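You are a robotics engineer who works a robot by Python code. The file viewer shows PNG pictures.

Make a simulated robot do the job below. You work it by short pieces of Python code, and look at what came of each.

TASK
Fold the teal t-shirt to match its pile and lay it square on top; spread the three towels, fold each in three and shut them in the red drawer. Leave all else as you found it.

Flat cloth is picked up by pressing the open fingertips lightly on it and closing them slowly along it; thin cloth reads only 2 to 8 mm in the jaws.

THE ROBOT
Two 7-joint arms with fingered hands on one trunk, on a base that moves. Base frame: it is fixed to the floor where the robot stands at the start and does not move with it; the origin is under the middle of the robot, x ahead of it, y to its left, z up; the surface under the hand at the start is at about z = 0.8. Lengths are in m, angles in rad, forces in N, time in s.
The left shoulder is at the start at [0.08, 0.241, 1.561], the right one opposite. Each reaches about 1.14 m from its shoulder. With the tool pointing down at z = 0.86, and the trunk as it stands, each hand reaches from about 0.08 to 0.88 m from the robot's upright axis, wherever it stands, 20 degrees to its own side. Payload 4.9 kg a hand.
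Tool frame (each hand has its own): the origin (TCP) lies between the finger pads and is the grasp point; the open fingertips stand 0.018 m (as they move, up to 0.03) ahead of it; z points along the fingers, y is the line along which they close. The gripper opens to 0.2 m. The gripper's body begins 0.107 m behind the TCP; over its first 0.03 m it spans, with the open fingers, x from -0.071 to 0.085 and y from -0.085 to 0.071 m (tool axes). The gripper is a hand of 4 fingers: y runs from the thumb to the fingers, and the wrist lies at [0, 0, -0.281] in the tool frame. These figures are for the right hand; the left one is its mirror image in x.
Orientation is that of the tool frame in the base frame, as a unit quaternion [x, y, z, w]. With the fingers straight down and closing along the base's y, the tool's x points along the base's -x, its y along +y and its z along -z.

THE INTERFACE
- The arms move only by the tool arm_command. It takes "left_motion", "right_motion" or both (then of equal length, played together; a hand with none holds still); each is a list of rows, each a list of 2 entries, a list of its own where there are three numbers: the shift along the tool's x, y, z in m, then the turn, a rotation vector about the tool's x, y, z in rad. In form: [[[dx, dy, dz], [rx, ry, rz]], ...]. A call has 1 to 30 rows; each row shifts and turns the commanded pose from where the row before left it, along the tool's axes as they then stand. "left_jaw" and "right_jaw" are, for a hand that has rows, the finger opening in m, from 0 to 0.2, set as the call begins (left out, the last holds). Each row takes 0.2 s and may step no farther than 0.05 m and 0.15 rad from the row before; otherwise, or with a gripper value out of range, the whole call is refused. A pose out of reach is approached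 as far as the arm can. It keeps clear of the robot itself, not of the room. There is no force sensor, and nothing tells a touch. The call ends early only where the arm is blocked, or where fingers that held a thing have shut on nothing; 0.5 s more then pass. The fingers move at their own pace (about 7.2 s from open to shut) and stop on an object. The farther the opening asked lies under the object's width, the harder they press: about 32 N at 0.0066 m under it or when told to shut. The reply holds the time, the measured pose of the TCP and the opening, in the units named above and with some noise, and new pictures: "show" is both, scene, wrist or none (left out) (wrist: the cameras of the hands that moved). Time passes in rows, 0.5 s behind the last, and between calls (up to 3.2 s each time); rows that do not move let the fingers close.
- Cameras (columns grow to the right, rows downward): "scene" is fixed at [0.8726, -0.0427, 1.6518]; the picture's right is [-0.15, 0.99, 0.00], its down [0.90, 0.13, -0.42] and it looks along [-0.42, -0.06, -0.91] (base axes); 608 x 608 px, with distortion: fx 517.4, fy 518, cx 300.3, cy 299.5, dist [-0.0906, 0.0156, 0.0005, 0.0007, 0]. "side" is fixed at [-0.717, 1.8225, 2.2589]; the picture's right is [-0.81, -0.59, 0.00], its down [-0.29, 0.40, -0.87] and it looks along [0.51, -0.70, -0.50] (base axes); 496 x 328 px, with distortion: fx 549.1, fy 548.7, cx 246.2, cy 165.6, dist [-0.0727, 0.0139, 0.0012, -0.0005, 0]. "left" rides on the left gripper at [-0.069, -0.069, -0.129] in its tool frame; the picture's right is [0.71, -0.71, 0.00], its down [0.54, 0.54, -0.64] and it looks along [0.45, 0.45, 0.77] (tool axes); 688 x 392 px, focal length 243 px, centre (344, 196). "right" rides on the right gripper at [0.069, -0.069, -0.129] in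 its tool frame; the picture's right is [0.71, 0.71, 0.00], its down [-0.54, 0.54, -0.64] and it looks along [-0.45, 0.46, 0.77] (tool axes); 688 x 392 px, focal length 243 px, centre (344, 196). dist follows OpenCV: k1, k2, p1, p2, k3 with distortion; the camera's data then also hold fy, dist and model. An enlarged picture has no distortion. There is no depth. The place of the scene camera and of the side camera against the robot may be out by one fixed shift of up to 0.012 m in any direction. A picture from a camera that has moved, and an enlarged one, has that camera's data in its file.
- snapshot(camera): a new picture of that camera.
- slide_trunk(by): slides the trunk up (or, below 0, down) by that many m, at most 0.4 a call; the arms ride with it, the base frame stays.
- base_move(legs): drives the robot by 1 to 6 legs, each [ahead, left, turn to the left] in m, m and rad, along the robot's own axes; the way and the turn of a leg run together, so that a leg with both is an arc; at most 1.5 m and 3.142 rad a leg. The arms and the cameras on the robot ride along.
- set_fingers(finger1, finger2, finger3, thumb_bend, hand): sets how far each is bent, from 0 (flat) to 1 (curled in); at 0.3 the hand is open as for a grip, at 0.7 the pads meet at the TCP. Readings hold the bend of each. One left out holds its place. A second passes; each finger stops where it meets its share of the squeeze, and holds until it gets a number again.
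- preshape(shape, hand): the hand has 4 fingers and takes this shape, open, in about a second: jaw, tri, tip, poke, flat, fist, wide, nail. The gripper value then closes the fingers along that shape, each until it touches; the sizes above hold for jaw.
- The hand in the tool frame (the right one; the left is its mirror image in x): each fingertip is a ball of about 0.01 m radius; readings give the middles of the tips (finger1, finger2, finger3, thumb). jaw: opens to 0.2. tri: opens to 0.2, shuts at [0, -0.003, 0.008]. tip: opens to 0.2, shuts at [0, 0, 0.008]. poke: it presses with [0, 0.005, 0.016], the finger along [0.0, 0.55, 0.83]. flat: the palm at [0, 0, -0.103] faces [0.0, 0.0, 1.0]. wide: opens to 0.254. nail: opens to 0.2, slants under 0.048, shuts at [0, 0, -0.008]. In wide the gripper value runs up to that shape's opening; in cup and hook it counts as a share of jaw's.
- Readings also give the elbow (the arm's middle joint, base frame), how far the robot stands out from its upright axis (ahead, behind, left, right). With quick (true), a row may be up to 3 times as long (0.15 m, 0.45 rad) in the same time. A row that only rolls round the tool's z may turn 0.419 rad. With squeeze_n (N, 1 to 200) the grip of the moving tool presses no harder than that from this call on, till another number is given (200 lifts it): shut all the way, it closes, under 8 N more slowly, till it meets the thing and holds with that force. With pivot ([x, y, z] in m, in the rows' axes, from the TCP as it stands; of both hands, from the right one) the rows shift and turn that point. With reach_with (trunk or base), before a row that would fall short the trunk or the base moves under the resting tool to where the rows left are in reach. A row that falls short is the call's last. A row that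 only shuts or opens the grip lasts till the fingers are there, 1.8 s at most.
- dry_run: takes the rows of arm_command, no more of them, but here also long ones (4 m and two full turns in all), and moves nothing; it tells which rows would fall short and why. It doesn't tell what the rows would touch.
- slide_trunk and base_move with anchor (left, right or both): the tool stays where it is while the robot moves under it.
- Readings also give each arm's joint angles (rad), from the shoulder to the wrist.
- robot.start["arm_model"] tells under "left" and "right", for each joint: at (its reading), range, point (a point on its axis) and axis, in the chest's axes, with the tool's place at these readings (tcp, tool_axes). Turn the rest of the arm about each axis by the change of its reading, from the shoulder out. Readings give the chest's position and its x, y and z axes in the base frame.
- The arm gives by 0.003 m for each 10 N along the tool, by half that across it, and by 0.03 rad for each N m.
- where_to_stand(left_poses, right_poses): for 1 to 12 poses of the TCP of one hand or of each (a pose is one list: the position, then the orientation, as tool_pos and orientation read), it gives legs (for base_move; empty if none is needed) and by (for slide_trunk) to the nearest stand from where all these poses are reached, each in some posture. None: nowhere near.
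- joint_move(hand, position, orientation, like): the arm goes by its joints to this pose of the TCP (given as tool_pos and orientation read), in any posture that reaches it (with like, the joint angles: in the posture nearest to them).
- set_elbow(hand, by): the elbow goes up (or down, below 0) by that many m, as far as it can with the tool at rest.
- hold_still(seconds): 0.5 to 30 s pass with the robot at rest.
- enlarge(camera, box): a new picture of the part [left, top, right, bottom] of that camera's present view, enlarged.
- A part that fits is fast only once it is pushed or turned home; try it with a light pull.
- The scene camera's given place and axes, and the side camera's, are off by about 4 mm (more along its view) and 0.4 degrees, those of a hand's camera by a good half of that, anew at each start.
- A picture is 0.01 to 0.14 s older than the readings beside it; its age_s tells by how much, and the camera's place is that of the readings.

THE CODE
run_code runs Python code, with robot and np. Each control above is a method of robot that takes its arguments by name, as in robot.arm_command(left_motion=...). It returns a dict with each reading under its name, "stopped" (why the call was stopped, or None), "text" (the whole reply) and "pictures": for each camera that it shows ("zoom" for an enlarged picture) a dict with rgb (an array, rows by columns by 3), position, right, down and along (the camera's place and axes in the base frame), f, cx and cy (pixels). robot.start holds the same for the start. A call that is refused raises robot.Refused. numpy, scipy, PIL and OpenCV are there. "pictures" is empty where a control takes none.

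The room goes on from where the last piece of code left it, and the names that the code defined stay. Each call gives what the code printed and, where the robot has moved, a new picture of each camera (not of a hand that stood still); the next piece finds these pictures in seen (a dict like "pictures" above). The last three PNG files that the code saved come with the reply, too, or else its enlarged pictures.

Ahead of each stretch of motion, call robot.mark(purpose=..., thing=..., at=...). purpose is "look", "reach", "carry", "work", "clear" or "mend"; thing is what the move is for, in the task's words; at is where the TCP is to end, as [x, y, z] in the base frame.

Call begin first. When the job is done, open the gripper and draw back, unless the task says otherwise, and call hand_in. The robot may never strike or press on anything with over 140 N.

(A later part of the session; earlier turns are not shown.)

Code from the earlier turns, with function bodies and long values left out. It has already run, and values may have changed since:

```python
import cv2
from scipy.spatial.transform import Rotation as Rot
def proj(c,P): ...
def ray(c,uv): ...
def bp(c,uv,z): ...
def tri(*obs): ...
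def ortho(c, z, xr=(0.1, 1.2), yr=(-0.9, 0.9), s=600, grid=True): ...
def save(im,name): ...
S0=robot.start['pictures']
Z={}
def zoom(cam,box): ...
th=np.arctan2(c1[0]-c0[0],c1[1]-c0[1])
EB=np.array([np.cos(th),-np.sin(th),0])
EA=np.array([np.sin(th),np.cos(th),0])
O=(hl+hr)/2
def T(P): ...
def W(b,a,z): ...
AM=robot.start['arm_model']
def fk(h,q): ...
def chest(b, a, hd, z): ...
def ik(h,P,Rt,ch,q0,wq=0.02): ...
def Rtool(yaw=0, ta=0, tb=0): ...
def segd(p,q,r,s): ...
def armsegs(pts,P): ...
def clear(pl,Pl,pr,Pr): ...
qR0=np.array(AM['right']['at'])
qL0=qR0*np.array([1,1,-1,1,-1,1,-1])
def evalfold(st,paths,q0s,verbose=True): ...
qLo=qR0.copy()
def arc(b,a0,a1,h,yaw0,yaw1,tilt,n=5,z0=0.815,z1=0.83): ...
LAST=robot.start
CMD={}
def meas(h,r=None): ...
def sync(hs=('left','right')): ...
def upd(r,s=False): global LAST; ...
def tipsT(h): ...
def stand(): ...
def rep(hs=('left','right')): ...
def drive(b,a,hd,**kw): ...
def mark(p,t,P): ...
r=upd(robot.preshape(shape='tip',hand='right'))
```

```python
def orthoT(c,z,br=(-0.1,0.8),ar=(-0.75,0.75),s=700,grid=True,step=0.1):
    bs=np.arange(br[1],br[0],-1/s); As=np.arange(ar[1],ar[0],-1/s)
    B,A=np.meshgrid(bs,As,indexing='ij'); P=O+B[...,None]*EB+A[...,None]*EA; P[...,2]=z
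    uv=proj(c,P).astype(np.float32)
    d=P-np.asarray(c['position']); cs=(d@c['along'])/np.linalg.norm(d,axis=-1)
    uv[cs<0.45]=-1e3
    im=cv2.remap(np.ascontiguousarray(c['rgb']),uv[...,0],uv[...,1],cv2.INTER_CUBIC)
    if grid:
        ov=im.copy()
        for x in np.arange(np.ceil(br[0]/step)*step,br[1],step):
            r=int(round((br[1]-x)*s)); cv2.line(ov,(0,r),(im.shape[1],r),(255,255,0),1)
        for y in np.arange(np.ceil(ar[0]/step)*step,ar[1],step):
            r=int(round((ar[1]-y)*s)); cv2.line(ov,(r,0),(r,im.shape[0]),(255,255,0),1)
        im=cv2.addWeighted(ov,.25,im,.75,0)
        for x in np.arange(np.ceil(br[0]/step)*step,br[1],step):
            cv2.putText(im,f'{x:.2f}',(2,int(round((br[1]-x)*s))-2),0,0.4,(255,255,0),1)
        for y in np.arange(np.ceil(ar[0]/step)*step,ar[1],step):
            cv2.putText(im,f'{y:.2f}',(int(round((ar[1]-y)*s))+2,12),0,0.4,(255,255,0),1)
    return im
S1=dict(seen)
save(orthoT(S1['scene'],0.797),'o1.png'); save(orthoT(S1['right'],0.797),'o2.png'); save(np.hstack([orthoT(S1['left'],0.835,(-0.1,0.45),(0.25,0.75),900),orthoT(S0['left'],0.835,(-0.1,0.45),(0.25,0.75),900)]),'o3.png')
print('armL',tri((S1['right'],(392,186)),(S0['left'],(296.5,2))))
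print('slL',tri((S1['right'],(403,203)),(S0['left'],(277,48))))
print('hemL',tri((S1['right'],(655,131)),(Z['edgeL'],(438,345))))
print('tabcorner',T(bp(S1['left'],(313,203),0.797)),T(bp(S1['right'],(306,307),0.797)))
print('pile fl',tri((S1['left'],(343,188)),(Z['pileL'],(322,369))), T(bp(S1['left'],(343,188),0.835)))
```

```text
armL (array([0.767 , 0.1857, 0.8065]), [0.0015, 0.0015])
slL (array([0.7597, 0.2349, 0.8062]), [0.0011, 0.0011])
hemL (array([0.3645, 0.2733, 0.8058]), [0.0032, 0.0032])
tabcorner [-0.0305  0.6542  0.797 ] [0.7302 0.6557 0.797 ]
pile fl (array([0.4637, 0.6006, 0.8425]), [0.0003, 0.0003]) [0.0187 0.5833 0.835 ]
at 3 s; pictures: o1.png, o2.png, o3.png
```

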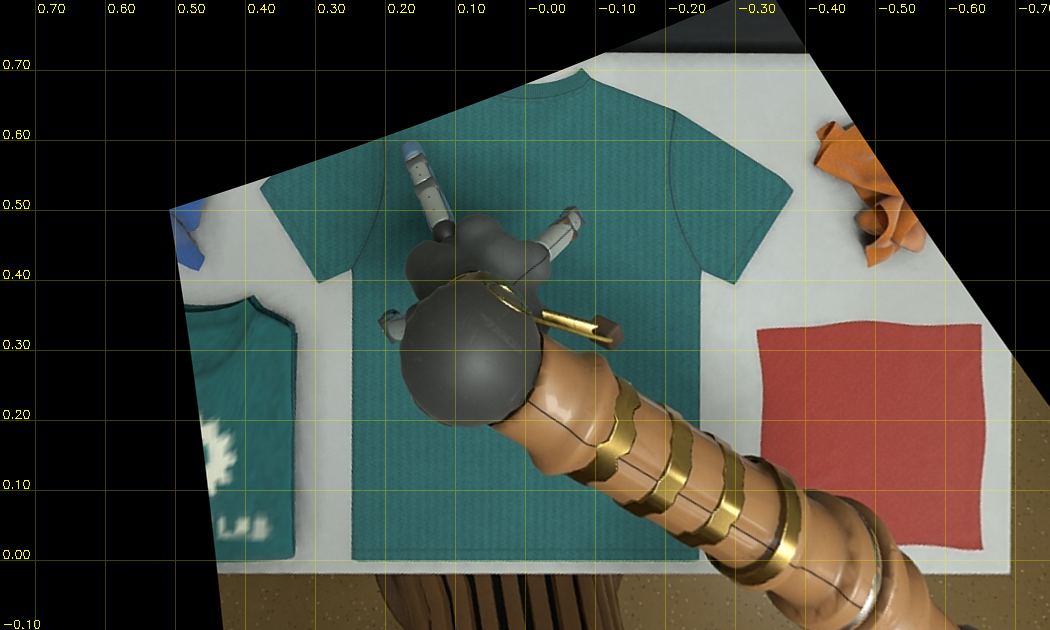

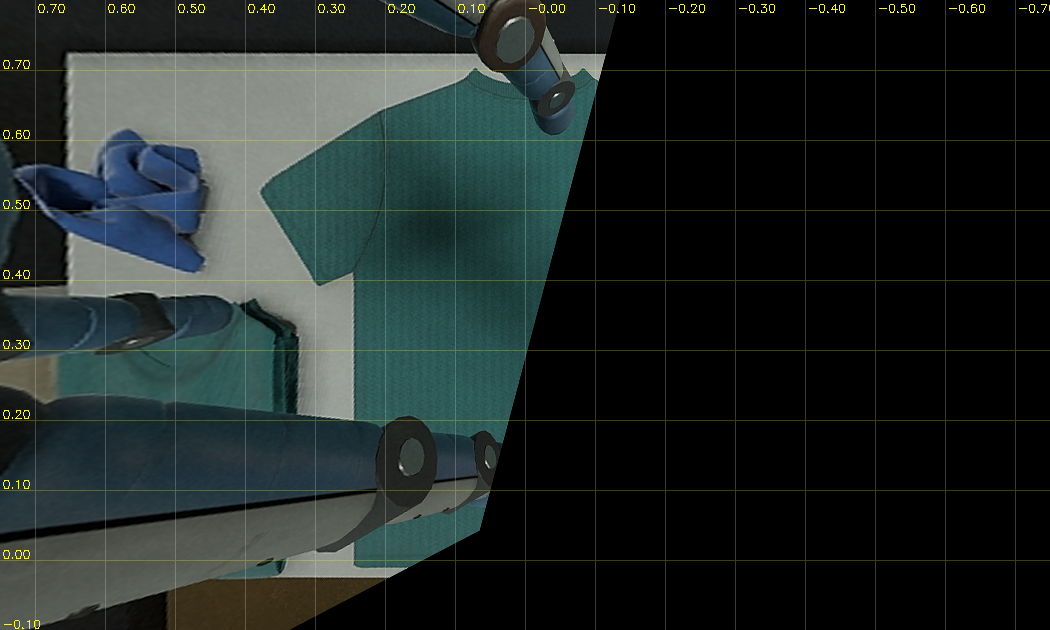

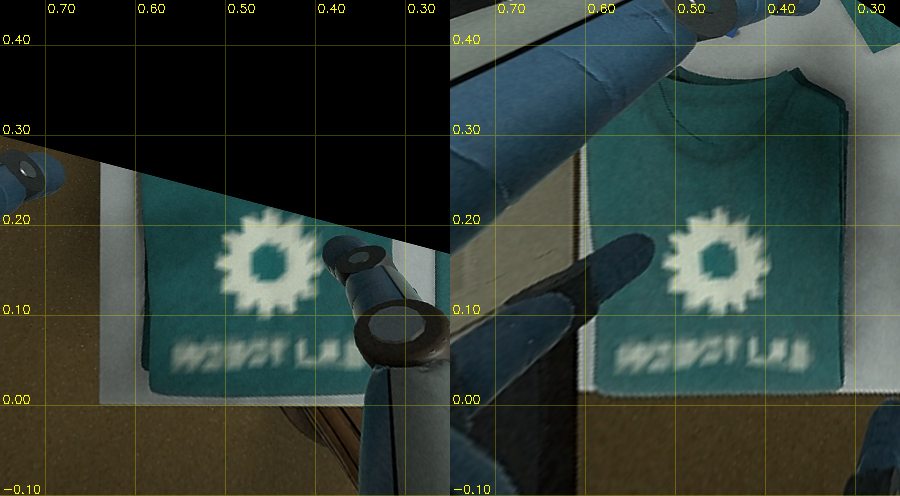

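```python
from scipy.spatial.transform import Slerp
def rows_for(h,poses):
    P,R=CMD[h]; rows=[]
    for Pn,Rn in poses:
        rows.append([[float(x) for x in R.T@(Pn-P)],[float(x) for x in Rot.from_matrix(R.T@Rn).as_rotvec()]]); P,R=Pn,Rn
    return rows
def run(paths,jaws={},show=None,**kw):
    n=max(len(p) for p in paths.values())
    paths={h:list(p)+[p[-1]]*(n-len(p)) for h,p in paths.items()}
    k=int(np.ceil(n/30)); m=int(np.ceil(n/k))
    for i in range(0,n,m):
        a=dict(kw)
        for h,p in paths.items():
            a[h+'_motion']=rows_for(h,p[i:i+m])
            if h in jaws and i==0: a[h+'_jaw']=float(jaws[h])
        if show and i+m>=n: a['show']=show
        r=upd(robot.arm_command(**a))
        for h,p in paths.items(): CMD[h]=p[i:i+m][-1]
        bad=[h for h in paths if np.linalg.norm(meas(h)[0]-CMD[h][0])>0.015]
        if r.get('stopped') or bad:
            print('ABORT',bad,r['text'][-600:]); rep(); sync(paths.keys()); raise RuntimeError('stopped')
    return r
def dry(paths):
    a={h+'_motion':rows_for(h,p) for h,p in paths.items()}
    r=robot.dry_run(**a); print(r['text'][:900]); return r
def ease(n,k=0.3):
    t=(np.arange(n)+0.5)/n; v=np.minimum(1,np.minimum(t,1-t)/k); v=np.sin(v*np.pi/2); s=np.cumsum(v); return s/s[-1]
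def dense(keys,smooth=True,N=40):
    # keys: list of (P,R); corners are rounded
    Ps=[];Rs=[]
    for (P0,R0),(P1,R1) in zip(keys[:-1],keys[1:]):
        s=np.linspace(0,1,N,endpoint=False); Ps.append(P0+(P1-P0)*s[:,None]); Rs.append(Slerp([0,1],Rot.from_matrix([R0,R1]))(s).as_matrix())
    Ps=np.vstack(Ps+[keys[-1][0][None]]); Rs=np.concatenate(Rs+[keys[-1][1][None]])
    if smooth and len(keys)>2:
        w=N//3; ker=np.ones(2*w+1)/(2*w+1)
        pad=np.vstack([2*Ps[0]-Ps[w:0:-1],Ps,2*Ps[-1]-Ps[-2:-w-2:-1]])
        Ps=np.stack([np.convolve(pad[:,i],ker,'valid') for i in range(3)],1)
    return Ps,Rs
def cost(Ps,Rs,v,w):
    dp=np.linalg.norm(np.diff(Ps,axis=0),axis=1)/(v*0.2); dr=(Rot.from_matrix(Rs[1:])*Rot.from_matrix(Rs[:-1]).inv()).magnitude()/(w*0.2)
    return np.maximum(dp,dr)+1e-9
def plan(keysets,v=0.2,w=0.62,nmin=2,smooth=True,sync_keys=False):
    D={h:dense([CMD[h]]+list(k),smooth) for h,k in keysets.items()}
    C={h:cost(*D[h],v,w) for h in D}
    if sync_keys:
        c=np.max([C[h] for h in C],0); C={h:c for h in C}
    n=max(nmin,int(np.ceil(max(c.sum() for c in C.values())*1.3))); s=ease(n); out={}
    for h,(Ps,Rs) in D.items():
        c=np.r_[0,np.cumsum(C[h])]; c/=c[-1]
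        Pn=np.stack([np.interp(s,c,Ps[:,i]) for i in range(3)],1); Rn=Slerp(c,Rot.from_matrix(Rs))(np.clip(s,0,1)).as_matrix()
        out[h]=list(zip(Pn,Rn))
    return out
def go(keysets,jaws={},show=None,v=0.2,w=0.62,nmin=2,smooth=True,sync_keys=False,**kw):
    return run(plan(keysets,v,w,nmin,smooth,sync_keys),jaws,show,**kw)
def quat(R): return [float(x) for x in Rot.from_matrix(R).as_quat()]
PLh=W(0.02,0.212,1.04); RL=Rtool(180)
ch=(np.array(LAST['chest position']),np.array(LAST['chest axes']).T)
q,e,pts=ik('left',PLh,RL,ch,np.array([0.7,0.58,-1.7,2.07,0.58,-1.84,-0.8])); print(q,e,T(pts[3]))
mark('reach','teal t-shirt',W(0.02,0.212,0.82))
r=upd(robot.joint_move(hand='left',position=[float(x) for x in PLh],orientation=quat(RL),like=[float(x) for x in q])); CMD['left']=(PLh,RL)
r=upd(robot.preshape(shape='tip',hand='left'))
rep()
dry(plan({'right':[(W(0.522,0.33,1.04),Rtool(30))]}))
```

```text
[ 0.7238  0.5711 -1.7611  2.2008  0.6221 -1.9962 -0.7369] 3.2270736620861987e-06 [-0.26    0.4845  1.181 ]
t 13.3 stand [-0.323  0.025 30.119  1.562]
left T [0.0221 0.2108 1.0398] err(b,a,z) [ 0.0021 -0.0012 -0.0002] rot err 0.003 w 0.1999 bend [0.0, 0.3, 0.0, 0.3] q [0.71, 0.604, -1.777, 2.208, 0.649, -1.976, -0.696] el [-0.25  0.49  1.19]
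right T [0.448  0.0527 1.0267] err(b,a,z) [ 0.0006 -0.0017 -0.0004] rot err 0.003 w 0.1995 bend [0.0, 0.3, 0.0, 0.3] q [1.038, 0.867, -1.415, 1.611, 0.867, -1.712, -1.108] el [ 0.19 -0.28  1.28]
every row is in reach
right fingertips at the last pose, as now bent (base frame): [[0.759, 0.205, 1.052], [0.862, 0.353, 1.033], [1.032, 0.292, 1.052], [0.929, 0.144, 1.033]]
at 13 s; pictures: scene, left, side
```

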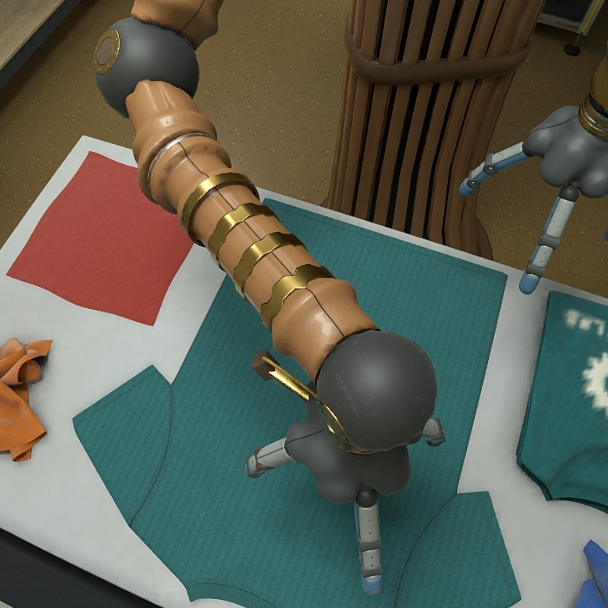

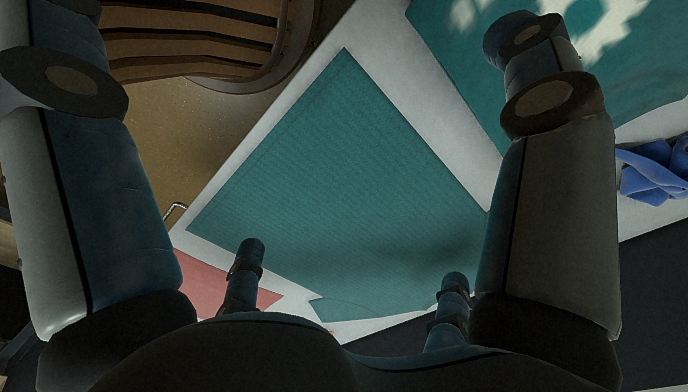

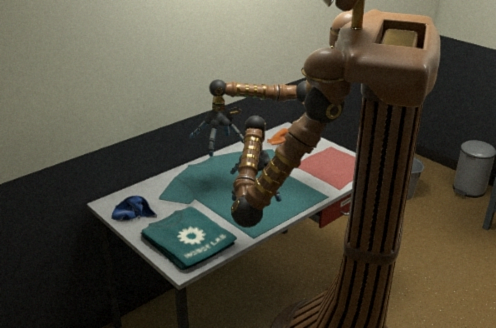

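```python
S2=dict(seen)
TIPZ=[]
def logtips(hs=('left','right')):
    for h in hs:
        t=np.array(LAST[h+'_fingertips']); TIPZ.append((h,LAST[h+'_width'],t[1,1],t[1,2],t[3,1],t[3,2])); print(h,'w',LAST[h+'_width'],t[1],t[3],LAST[h+'_bend'])
mark('reach','teal t-shirt',W(0.522,0.33,0.82))
go({'right':[(W(0.522,0.33,1.04),Rtool(30))],'left':[(W(0.02,0.212,1.04),RL)]},jaws={'left':0.12,'right':0.12}); logtips()
c0={h:CMD[h] for h in CMD}
r=upd(robot.slide_trunk(by=-0.12))
for h in CMD: CMD[h]=(CMD[h][0]-np.array([0,0,0.12]),CMD[h][1])
logtips(); rep()
```

```text
left w 0.1191 [-0.0005  0.0689  0.0085] [-0.0003 -0.07    0.0075] [0.0, 0.46, 0.0, 0.46]
right w 0.1196 [0.     0.0695 0.0086] [-0.0003 -0.0703  0.0074] [0.0, 0.46, 0.0, 0.46]
left w 0.1191 [-0.0005  0.0689  0.0085] [-0.0003 -0.07    0.0075] [0.0, 0.46, 0.0, 0.46]
right w 0.1197 [0.     0.0695 0.0086] [-0.0003 -0.0703  0.0074] [0.0, 0.46, 0.0, 0.46]
t 18.4 stand [-0.323  0.025 30.119  1.441]
left T [0.0198 0.2125 0.9204] err(b,a,z) [-0.0002  0.0005  0.0004] rot err 0.002 w 0.1191 bend [0.0, 0.46, 0.0, 0.46] q [0.716, 0.606, -1.782, 2.215, 0.649, -1.979, -0.695] el [-0.25  0.5   1.07]
right T [0.5211 0.3295 0.921 ] err(b,a,z) [-0.0009 -0.0005  0.001 ] rot err 0.003 w 0.1197 bend [0.0, 0.46, 0.0, 0.46] q [0.234, 1.131, -1.182, 0.724, 0.998, -1.478, -1.14] el [0.25 0.01 1.27]
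at 18 s; pictures: scene, right, left, side
```

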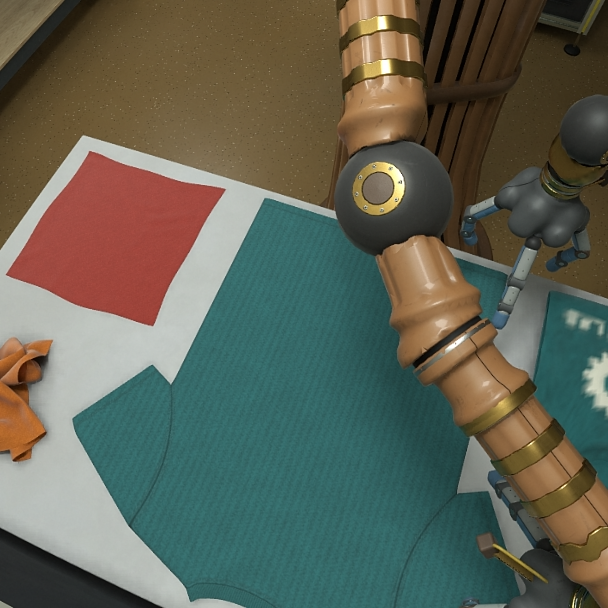

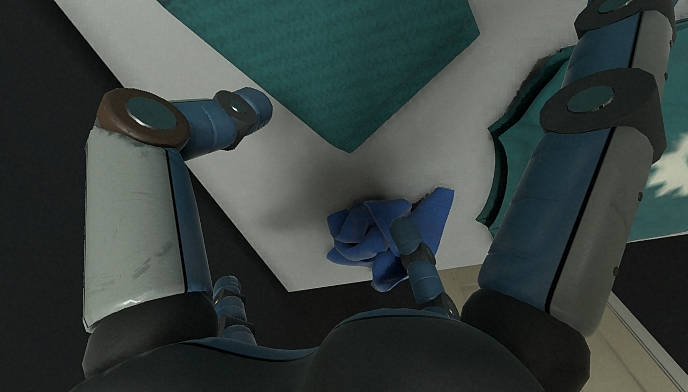

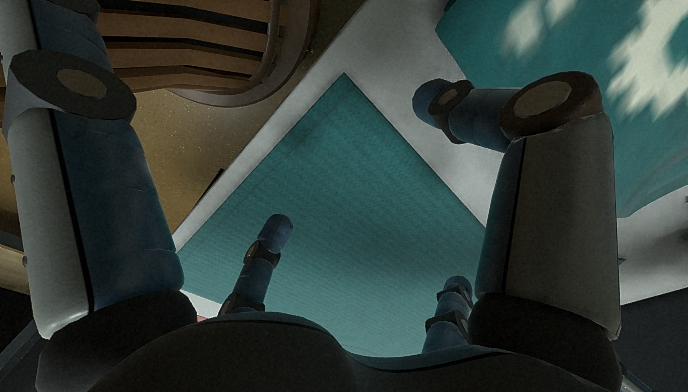

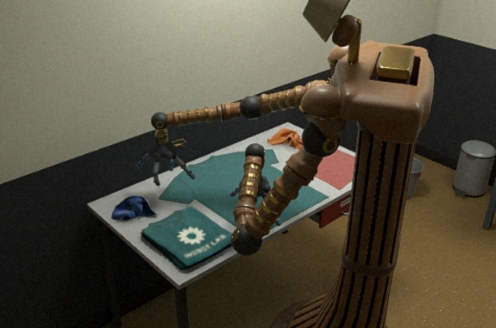

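```python
S3=dict(seen)
def refine(c,uv,w=4):
    g=cv2.cvtColor(c['rgb'],cv2.COLOR_RGB2GRAY).astype(np.float32)
    return tuple(cv2.cornerSubPix(g,np.array([[uv]],np.float32),(w,w),(-1,-1),(3,40,0.001))[0,0].astype(float))
A=[(S3['left'],refine(S3['left'],(345,73))),(S2['left'],refine(S2['left'],(345,48))),(S0['left'],refine(S0['left'],(432,228)))]
print([a[1] for a in A])
for o in (A,A[:2],[A[0],A[2]]):
    p,e=tri(*o); print('hemL',T(p),e)
B=[(S3['right'],refine(S3['right'],(350,152))),(S1['right'],refine(S1['right'],(349,240)))]
p,e=tri(*B); print('tipL',T(p),e)
B=[(S3['right'],refine(S3['right'],(480,34))),(S1['right'],refine(S1['right'],(403,203))),(S0['left'],refine(S0['left'],(277,48)))]
p,e=tri(*B[:2]); print('lowL',T(p),e);p,e=tri(*B); print('lowL',T(p),e)
B=[(S3['right'],refine(S3['right'],(288,292))),(S1['right'],refine(S1['right'],(306,307)))]
p,e=tri(*B); print('table far left',T(p),e)
for h in ('left','right'):
    P,R=meas(h); print(h,[proj(S3[h],P+R@np.array(t)).round(1) for t in LAST[h+'_fingertips']])
```

```text
[(np.float64(343.5157775878906), np.float64(71.55643463134766)), (np.float64(343.5649108886719), np.float64(46.31687927246094)), (np.float64(432.0), np.float64(228.0))]
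hemL [-0.01    0.241   0.8021] [0.0004, 0.0003, 0.0007]
hemL [-0.0099  0.2404  0.8007] [0.0001, 0.0001]
hemL [-0.01    0.2411  0.802 ] [0.0005, 0.0005]
tipL [0.5264 0.3741 0.8022] [0.0002, 0.0002]
lowL [0.3916 0.2899 0.8028] [0.0003, 0.0003]
lowL [0.3914 0.2898 0.8027] [0.0003, 0.0005, 0.0005]
table far left [0.7264 0.659  0.7943] [0.0006, 0.0006]
left [array([ 62.2, -25.6]), array([284.9, 224.5]), array([458.9, 284.1]), array([433.5, 104.6])]
right [array([641.2, -26.8]), array([403.9, 226.6]), array([228.7, 285.8]), array([254.3, 106.2])]
at 18 s; pictures: none, as the robot has not moved
```

```python
go({'left':[(W(0.009,0.205,0.835),RL)],'right':[(W(0.515,0.325,0.835),Rtool(32))]},jaws={'left':0.04,'right':0.04},nmin=13)
logtips(); rep()
go({'left':[(W(0.009,0.205,0.8185),RL)],'right':[(W(0.515,0.325,0.8185),Rtool(32))]},nmin=4)
logtips(); rep(); print(tipsT('left'),tipsT('right'))
```

```text
left w 0.0396 [0.     0.0298 0.0083] [ 0.     -0.0304  0.0085] [0.0, 0.62, 0.0, 0.62]
right w 0.0386 [-0.0002  0.0293  0.0082] [ 0.     -0.0294  0.0083] [0.0, 0.62, 0.0, 0.62]
t 22.1 stand [-0.323  0.025 30.119  1.441]
left T [0.0088 0.2057 0.8356] err(b,a,z) [-0.0002  0.0007  0.0006] rot err 0.002 w 0.0396 bend [0.0, 0.62, 0.0, 0.62] q [0.712, 0.745, -2.009, 2.098, 0.665, -1.689, -0.576] el [-0.24  0.54  1.1 ]
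right T [0.5142 0.3239 0.8354] err(b,a,z) [-0.0008 -0.0011  0.0004] rot err 0.008 w 0.0386 bend [0.0, 0.62, 0.0, 0.62] q [0.14, 1.079, -1.168, 0.504, 0.991, -1.319, -1.26] el [0.23 0.04 1.24]
left w 0.04 [0.     0.0291 0.0077] [ 0.     -0.0288  0.0081] [0.0, 0.62, 0.0, 0.62]
right w 0.0389 [-0.0002  0.0293  0.0082] [ 0.     -0.0294  0.0083] [0.0, 0.62, 0.0, 0.62]
t 23.4 stand [-0.323  0.025 30.119  1.441]
left T [0.0083 0.2054 0.8204] err(b,a,z) [-0.0007  0.0004  0.0019] rot err 0.002 w 0.04 bend [0.0, 0.62, 0.0, 0.62] q [0.717, 0.742, -2.032, 2.07, 0.649, -1.658, -0.583] el [-0.24  0.54  1.1 ]
right T [0.515  0.325  0.8204] err(b,a,z) [0.     0.     0.0019] rot err 0.008 w 0.0389 bend [0.0, 0.62, 0.0, 0.62] q [0.066, 1.094, -1.14, 0.353, 1.011, -1.26, -1.328] el [0.22 0.07 1.25]
[[-0.1377  0.2061  0.8333]
 [ 0.0082  0.1763  0.8128]
 [ 0.154   0.2053  0.8325]
 [ 0.0083  0.2342  0.8122]] [[0.3926 0.249  0.8317]
 [0.4998 0.3501 0.8123]
 [0.6387 0.4012 0.8322]
 [0.5304 0.3    0.812 ]]
at 23 s; pictures: scene, right, left, side
```

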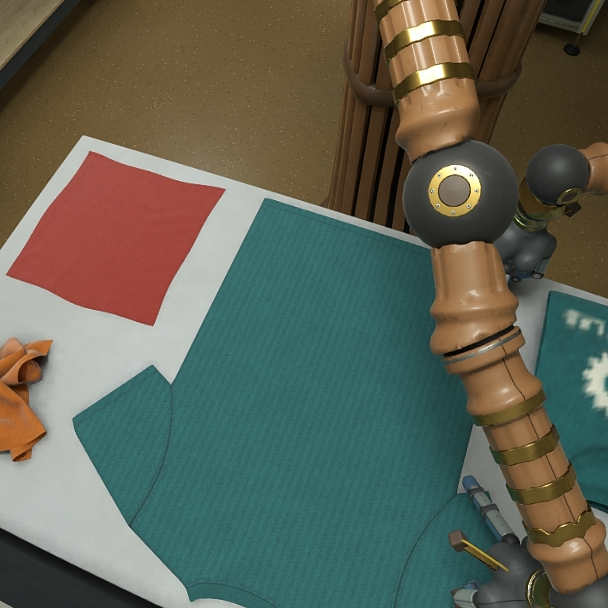

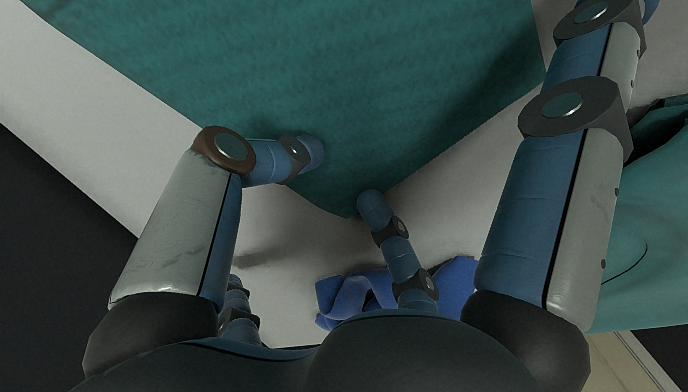

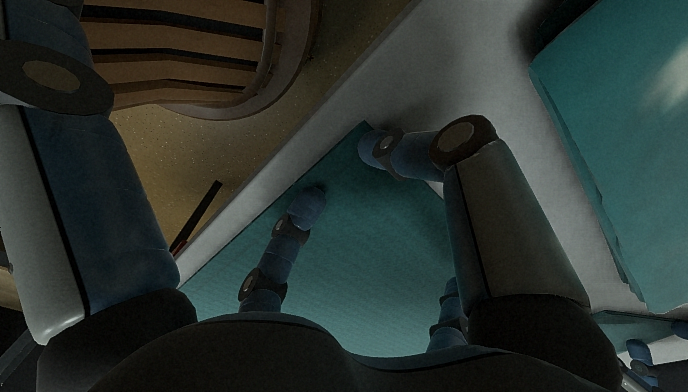

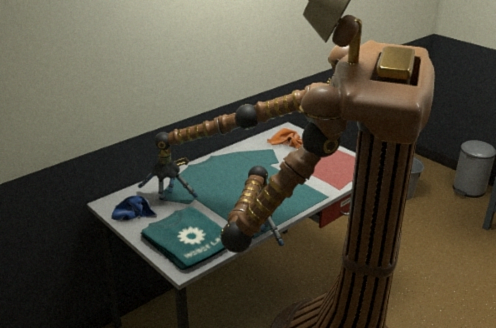

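```python
def pinch(dirs,w0=0.04,extra=2,dz=0.0,**kw):
    n=int(round(w0/0.028/0.2)); paths={}
    for h,d in dirs.items():
        P,R=CMD[h]; d=np.asarray(d,float); v=d[0]*EB+d[1]*EA
        paths[h]=[(P+(v*(w0/2-0.002)+np.array([0,0,dz]))*min(1,(i+1)/n),R) for i in range(n+extra)]
    return run(paths,{h:0.0 for h in dirs},**kw)
pinch({'left':(0,-1),'right':(0.53,-0.848)})
logtips(); rep()
```

```text
left w 0.0 [0.0003 0.0112 0.0083] [-0.0005 -0.0077  0.0112] [0.14, 0.69, 0.14, 0.7]
right w 0.0 [0.0001 0.01   0.0093] [ 0.0001 -0.0078  0.0098] [0.13, 0.69, 0.13, 0.7]
t 25.7 stand [-0.323  0.025 30.119  1.441]
left T [0.0088 0.1876 0.8221] err(b,a,z) [-0.0002  0.0006  0.0036] rot err 0.003 w 0.0 bend [0.14, 0.69, 0.14, 0.7] q [0.675, 0.719, -2.012, 2.063, 0.639, -1.677, -0.56] el [-0.24  0.52  1.09]
right T [0.5241 0.3103 0.8221] err(b,a,z) [-0.0005  0.0006  0.0036] rot err 0.004 w 0.0 bend [0.13, 0.69, 0.13, 0.7] q [0.103, 1.087, -1.14, 0.382, 1.002, -1.271, -1.347] el [0.22 0.06 1.25]
at 26 s; pictures: scene, right, left, side
```

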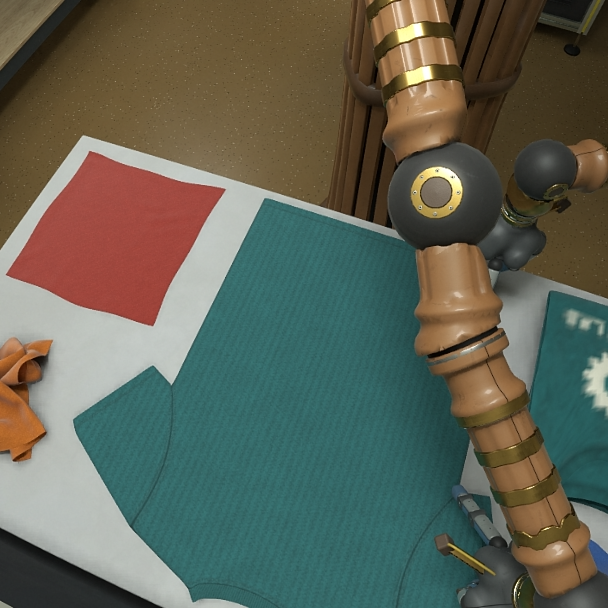

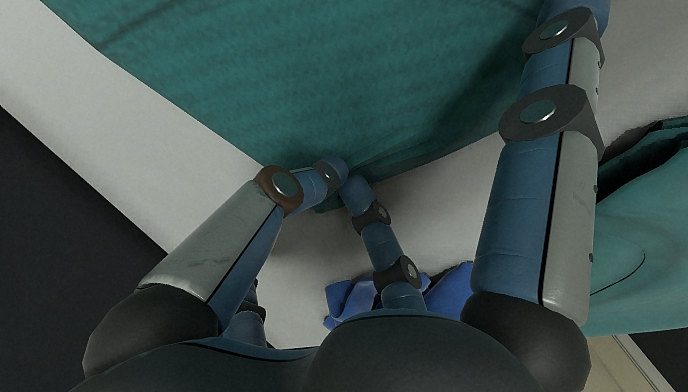

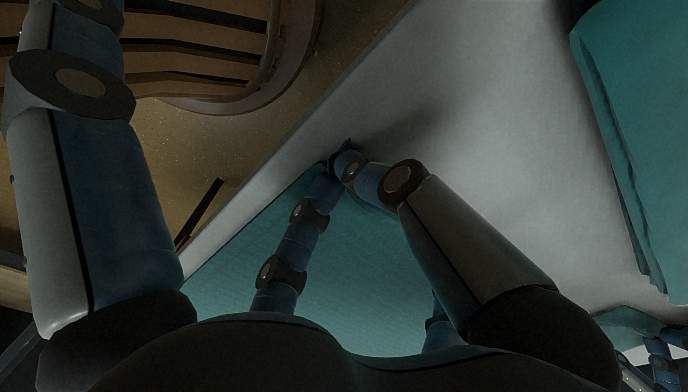

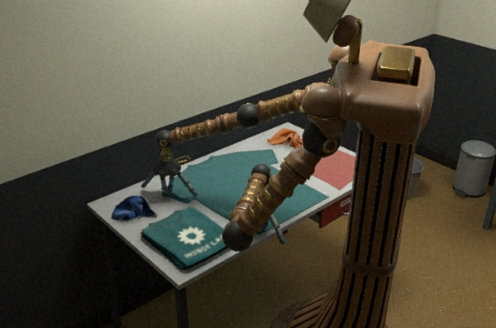

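```python
print(LAST['left_fingertips'],LAST['right_fingertips']); print(LAST['text'][-400:])
a=zoom('right',[270,130,430,240]); b=zoom('left',[280,110,440,220])
```

```text
[[-0.1339, -0.0003, -0.0032], [0.0003, 0.0112, 0.0083], [0.1333, 0.0004, -0.0036], [-0.0005, -0.0077, 0.0112]] [[0.1328, -0.0002, -0.0036], [0.0001, 0.01, 0.0093], [-0.1338, 0.0, -0.0026], [0.0001, -0.0078, 0.0098]]
.047, 1.249]
left joints allow a turn about the tool's z of: [3.316, -4.189]
right joints allow a turn about the tool's z of: [4.363, -1.571]
trunk travel left (down, up): [-0.459, 0.381]
robot x, y, heading: [0.0057, 0.1304, 0.312]
stands out: [1.02, 0.3, 0.46, 0.33]
chest position: [0.0132, 0.1326, 1.4409]
chest axes: [[0.9516, 0.3074, -0.0037], [-0.3074, 0.9516, -0.0003], [0.0034, 0.0014, 1.0]]
at 26 s; pictures: 029_zoom.png, 030_zoom.png
```

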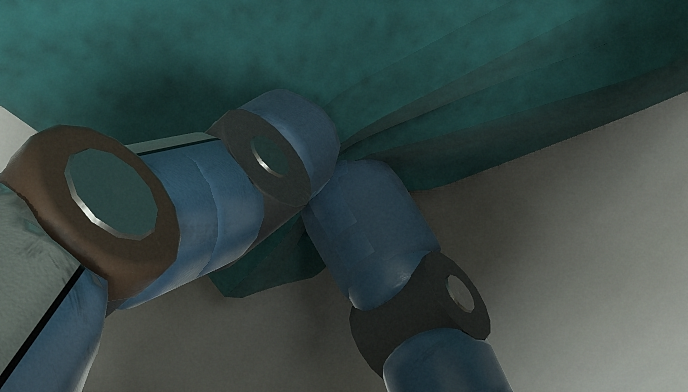

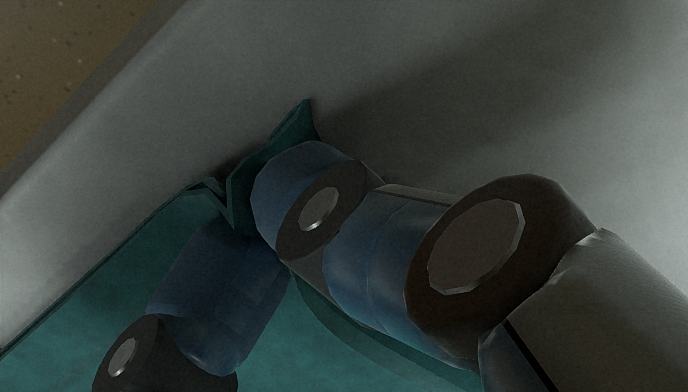

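```python
def Rlean(yaw,lean,d=None):
    # lean (deg) of the fingers toward table direction d (b,a), about the tool's own x axis
    R=Rtool(yaw)
    if d is None or lean==0: return R
    v=d[0]*EB+d[1]*EA; sg=np.sign(R[:,1]@v)
    return R@Rot.from_rotvec([-sg*np.radians(lean),0,0]).as_matrix()
print(Rlean(-32,20,(0,-1))[:,2]@EA,Rlean(180,20,(0,-1))[:,2]@EA)
def foldpath(P0,P1,h,yaw0,yaw1,lean,d,S):
    out=[]
    for s in S:
        ph=np.pi*s; u=(1-np.cos(ph))/2
        P=P0+(P1-P0)*u; P=P+np.array([0,0,h*np.sin(ph)])
        out.append((P,Rlean(yaw0+(yaw1-yaw0)*s,lean*s,d)))
    return out
FL=dict(left=(CMD['left'][0]+[0,0,0.003],W(0.009,0.080,0.832),0.045,180,180,20,(0,-1)),
        right=(CMD['right'][0]+[0,0,0.003],W(0.524,-0.042,0.832),0.145,32,-32,20,(0,-1)))
Sall=ease(24,0.2)
mark('work','teal t-shirt',W(0.524,-0.042,0.832))
dry({h:foldpath(*FL[h],Sall) for h in FL})
run({h:foldpath(*FL[h],0.42*ease(11)) for h in FL}); rep()
```

```text
-0.29004953139448125 -0.34202014332566866
every row is in reach
left fingertips at the last pose, as now bent (base frame): [[0.211, 0.143, 0.836], [0.339, 0.1, 0.828], [0.473, 0.086, 0.836], [0.343, 0.117, 0.82]]
right fingertips at the last pose, as now bent (base frame): [[0.724, -0.022, 0.836], [0.823, -0.111, 0.821], [0.914, -0.207, 0.835], [0.812, -0.122, 0.826]]
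t 28.9 stand [-0.323  0.025 30.119  1.442]
left T [0.0094 0.1466 0.8691] err(b,a,z) [ 0.0004 -0.0002  0.0001] rot err 0.006 w 0.0 bend [0.26, 0.69, 0.26, 0.7] q [0.679, 0.689, -1.937, 2.142, 0.724, -1.677, -0.56] el [-0.24  0.51  1.09]
right T [0.5235 0.1774 0.9672] err(b,a,z) [-0.0008 -0.0002  0.0013] rot err 0.002 w 0.0 bend [0.19, 0.69, 0.19, 0.7] q [0.562, 1.066, -1.227, 1.169, 0.883, -1.766, -0.656] el [ 0.27 -0.12  1.24]
at 29 s; pictures: scene, right, left, side
```

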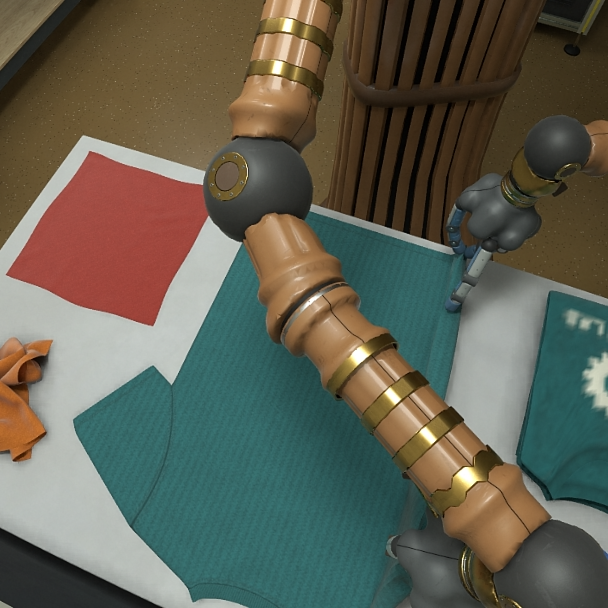

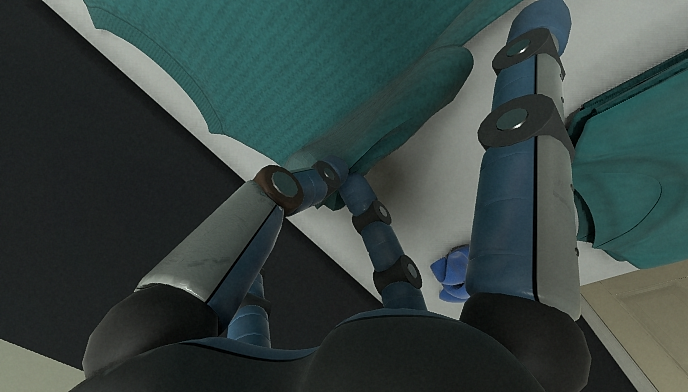

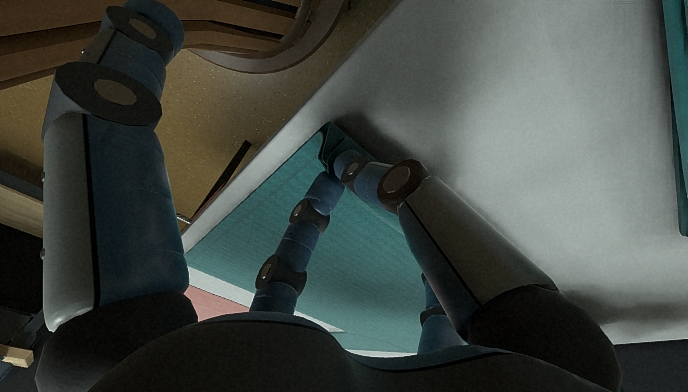

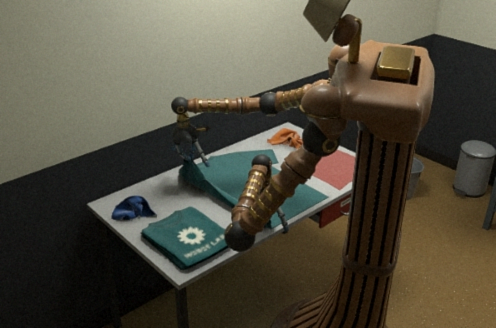

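```python
run({h:foldpath(*FL[h],0.42+0.58*ease(13)) for h in FL}); rep(); print(tipsT('left'),tipsT('right'))
```

```text
t 35.2 stand [-0.323  0.025 30.119  1.442]
left T [0.0092 0.0798 0.8323] err(b,a,z) [ 0.0002 -0.0002  0.0003] rot err 0.006 w 0.0 bend [0.26, 0.69, 0.26, 0.7] q [0.73, 0.6, -1.997, 2.046, 0.752, -1.461, -0.649] el [-0.26  0.49  1.06]
right T [ 0.5229 -0.0428  0.8334] err(b,a,z) [-0.0011 -0.0008  0.0014] rot err 0.002 w 0.0 bend [0.16, 0.7, 0.19, 0.7] q [0.764, 0.923, -1.251, 0.97, 0.752, -1.765, -0.344] el [ 0.23 -0.19  1.18]
[[-0.1058  0.0776  0.8263]
 [ 0.0095  0.0664  0.8283]
 [ 0.1253  0.0776  0.8276]
 [ 0.0088  0.0832  0.8192]] [[ 0.4135  0.0256  0.8333]
 [ 0.5249 -0.0362  0.8219]
 [ 0.627  -0.1099  0.83  ]
 [ 0.5177 -0.0508  0.8264]]
at 35 s; pictures: scene, right, left, side
```

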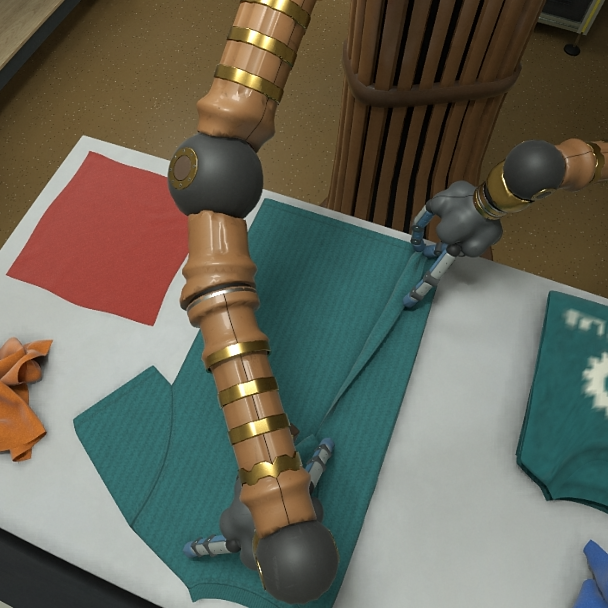

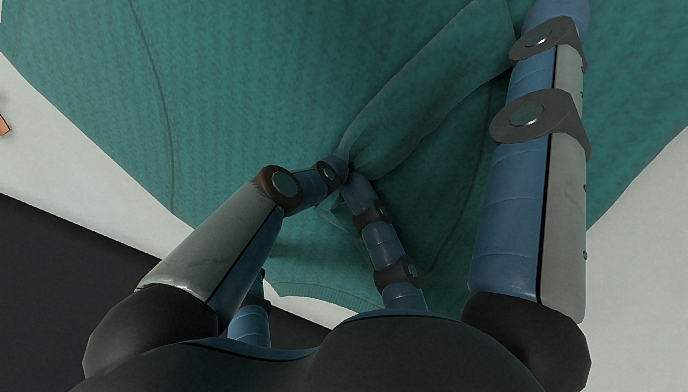

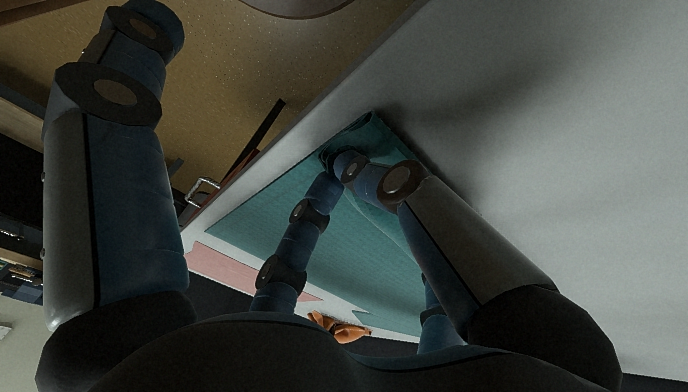

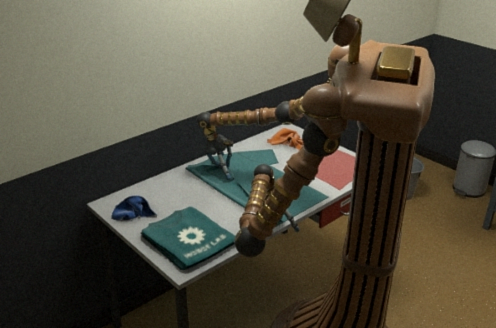

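```python
S4=dict(seen)
save(orthoT(S4['scene'],0.805,(-0.1,0.8),(-0.5,0.5),900,step=0.05),'o1.png')
save(np.hstack([orthoT(S4['left'],0.805,(-0.1,0.75),(-0.3,0.25),900,step=0.05),orthoT(S4['right'],0.805,(-0.1,0.75),(-0.3,0.25),900,step=0.05)]),'o2.png')
```

```text
at 35 s; pictures: o1.png, o2.png
```

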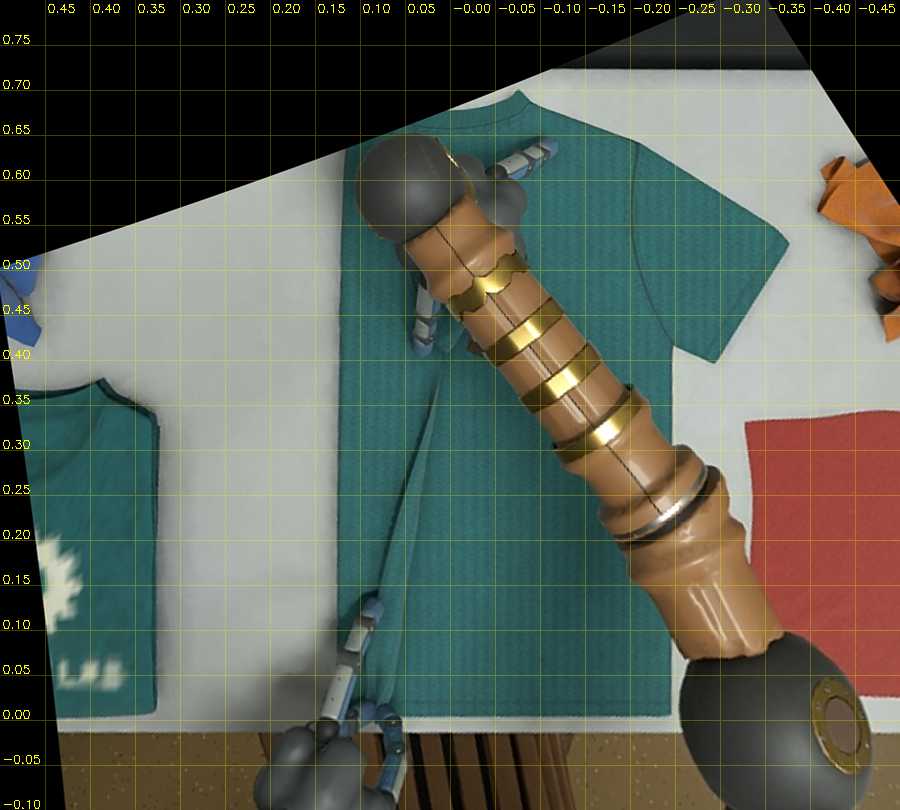

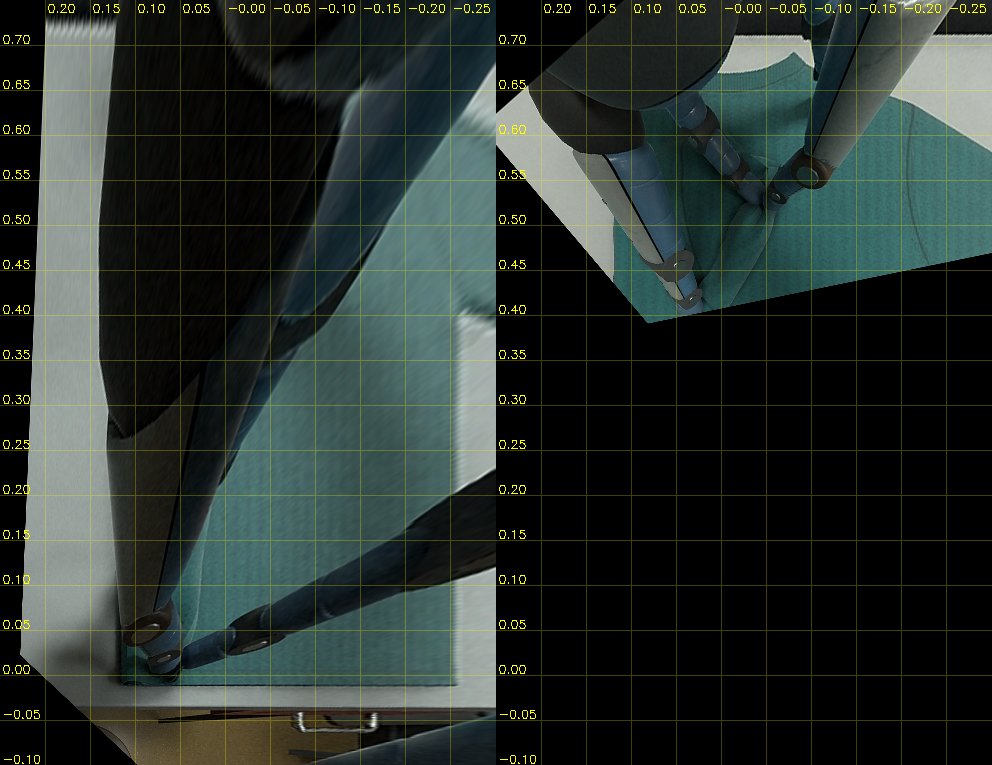

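```python
RLl,RRl=CMD['left'][1],CMD['right'][1]
go({'left':[(W(0.009,0.094,0.848),RLl),(W(0.009,0.102,0.838),RLl)],'right':[(W(0.524,-0.002,0.885),RRl),(W(0.524,-0.014,0.840),RRl)]},v=0.12)
mark('clear','teal t-shirt',W(0.524,-0.01,0.95))
def release(hs,w=0.04,wait=4,up=0.09,keys=None,**kw):
    p=plan(keys or {h:[(CMD[h][0]-CMD[h][1][:,2]*up,CMD[h][1])] for h in hs})
    return run({h:[CMD[h]]*wait+p[h] for h in hs},{h:w for h in hs},**kw)
release(('left','right'),keys={'left':[(W(0.009,0.115,0.89),RLl),(W(0.02,0.10,0.96),Rtool(180))],'right':[(W(0.524,0.0,0.89),RRl),(W(0.45,-0.05,0.98),Rtool(-10))]})
rep()
```

```text
t 40.2 stand [-0.323  0.025 30.119  1.441]
left T [0.0199 0.1001 0.9603] err(b,a,z) [-0.0001  0.0001  0.0003] rot err 0.003 w 0.0407 bend [0.0, 0.62, 0.0, 0.62] q [0.258, 0.892, -1.719, 2.187, 0.923, -1.845, -0.206] el [-0.1   0.49  1.16]
right T [ 0.4495 -0.0496  0.9812] err(b,a,z) [-0.0005  0.0004  0.0012] rot err 0.004 w 0.0406 bend [0.0, 0.62, 0.0, 0.62] q [1.253, 0.993, -1.452, 1.775, 1.014, -1.777, -0.442] el [ 0.18 -0.36  1.2 ]
at 40 s; pictures: scene, right, left, side
```

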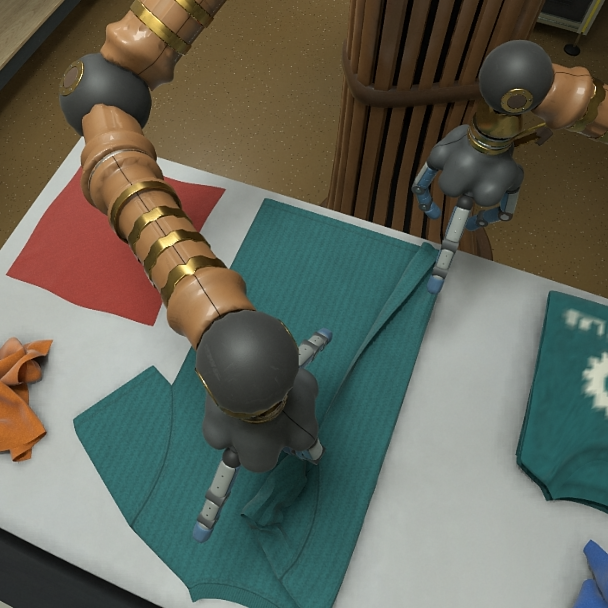

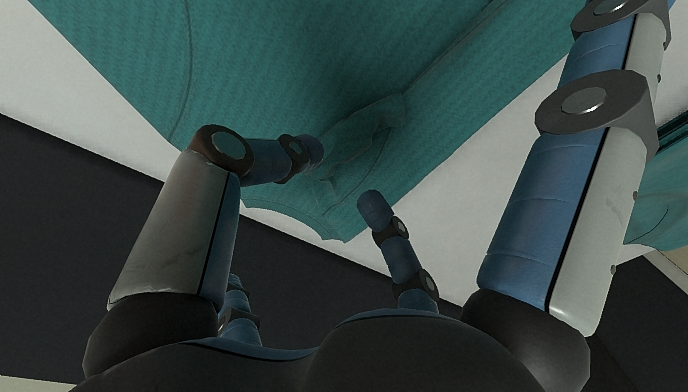

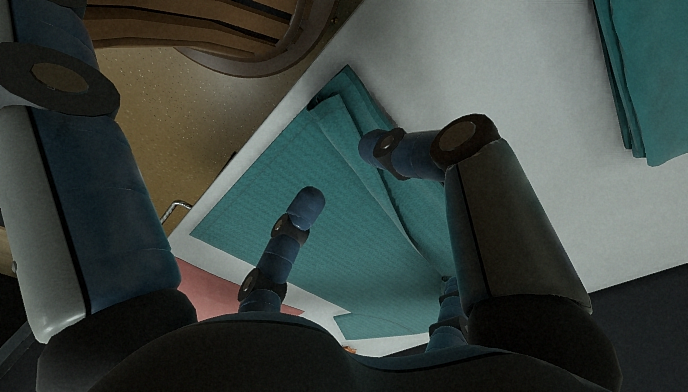

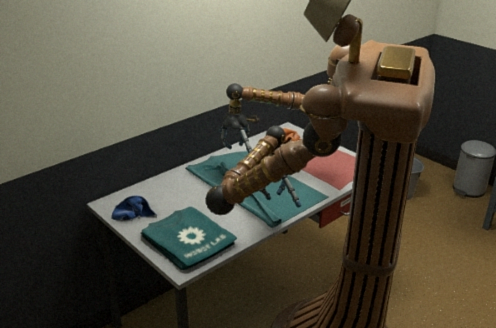

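```python
S5=dict(seen)
a=zoom('scene',[200,400,400,608]); b=zoom('scene',[310,220,480,410]); c=zoom('left',[270,50,470,200])
print(T(bp(S5['scene'],(334,600),0.805)),T(bp(S5['scene'],(400,415),0.805)),T(bp(S5['scene'],(428,320),0.805)),T(bp(S5['left'],(348,66),0.806)))
```

```text
[0.625  0.1163 0.805 ] [0.3294 0.1283 0.805 ] [0.1486 0.1282 0.805 ] [-0.005   0.1299  0.806 ]
at 40 s; pictures: 039_zoom.png, 040_zoom.png, 041_zoom.png
```

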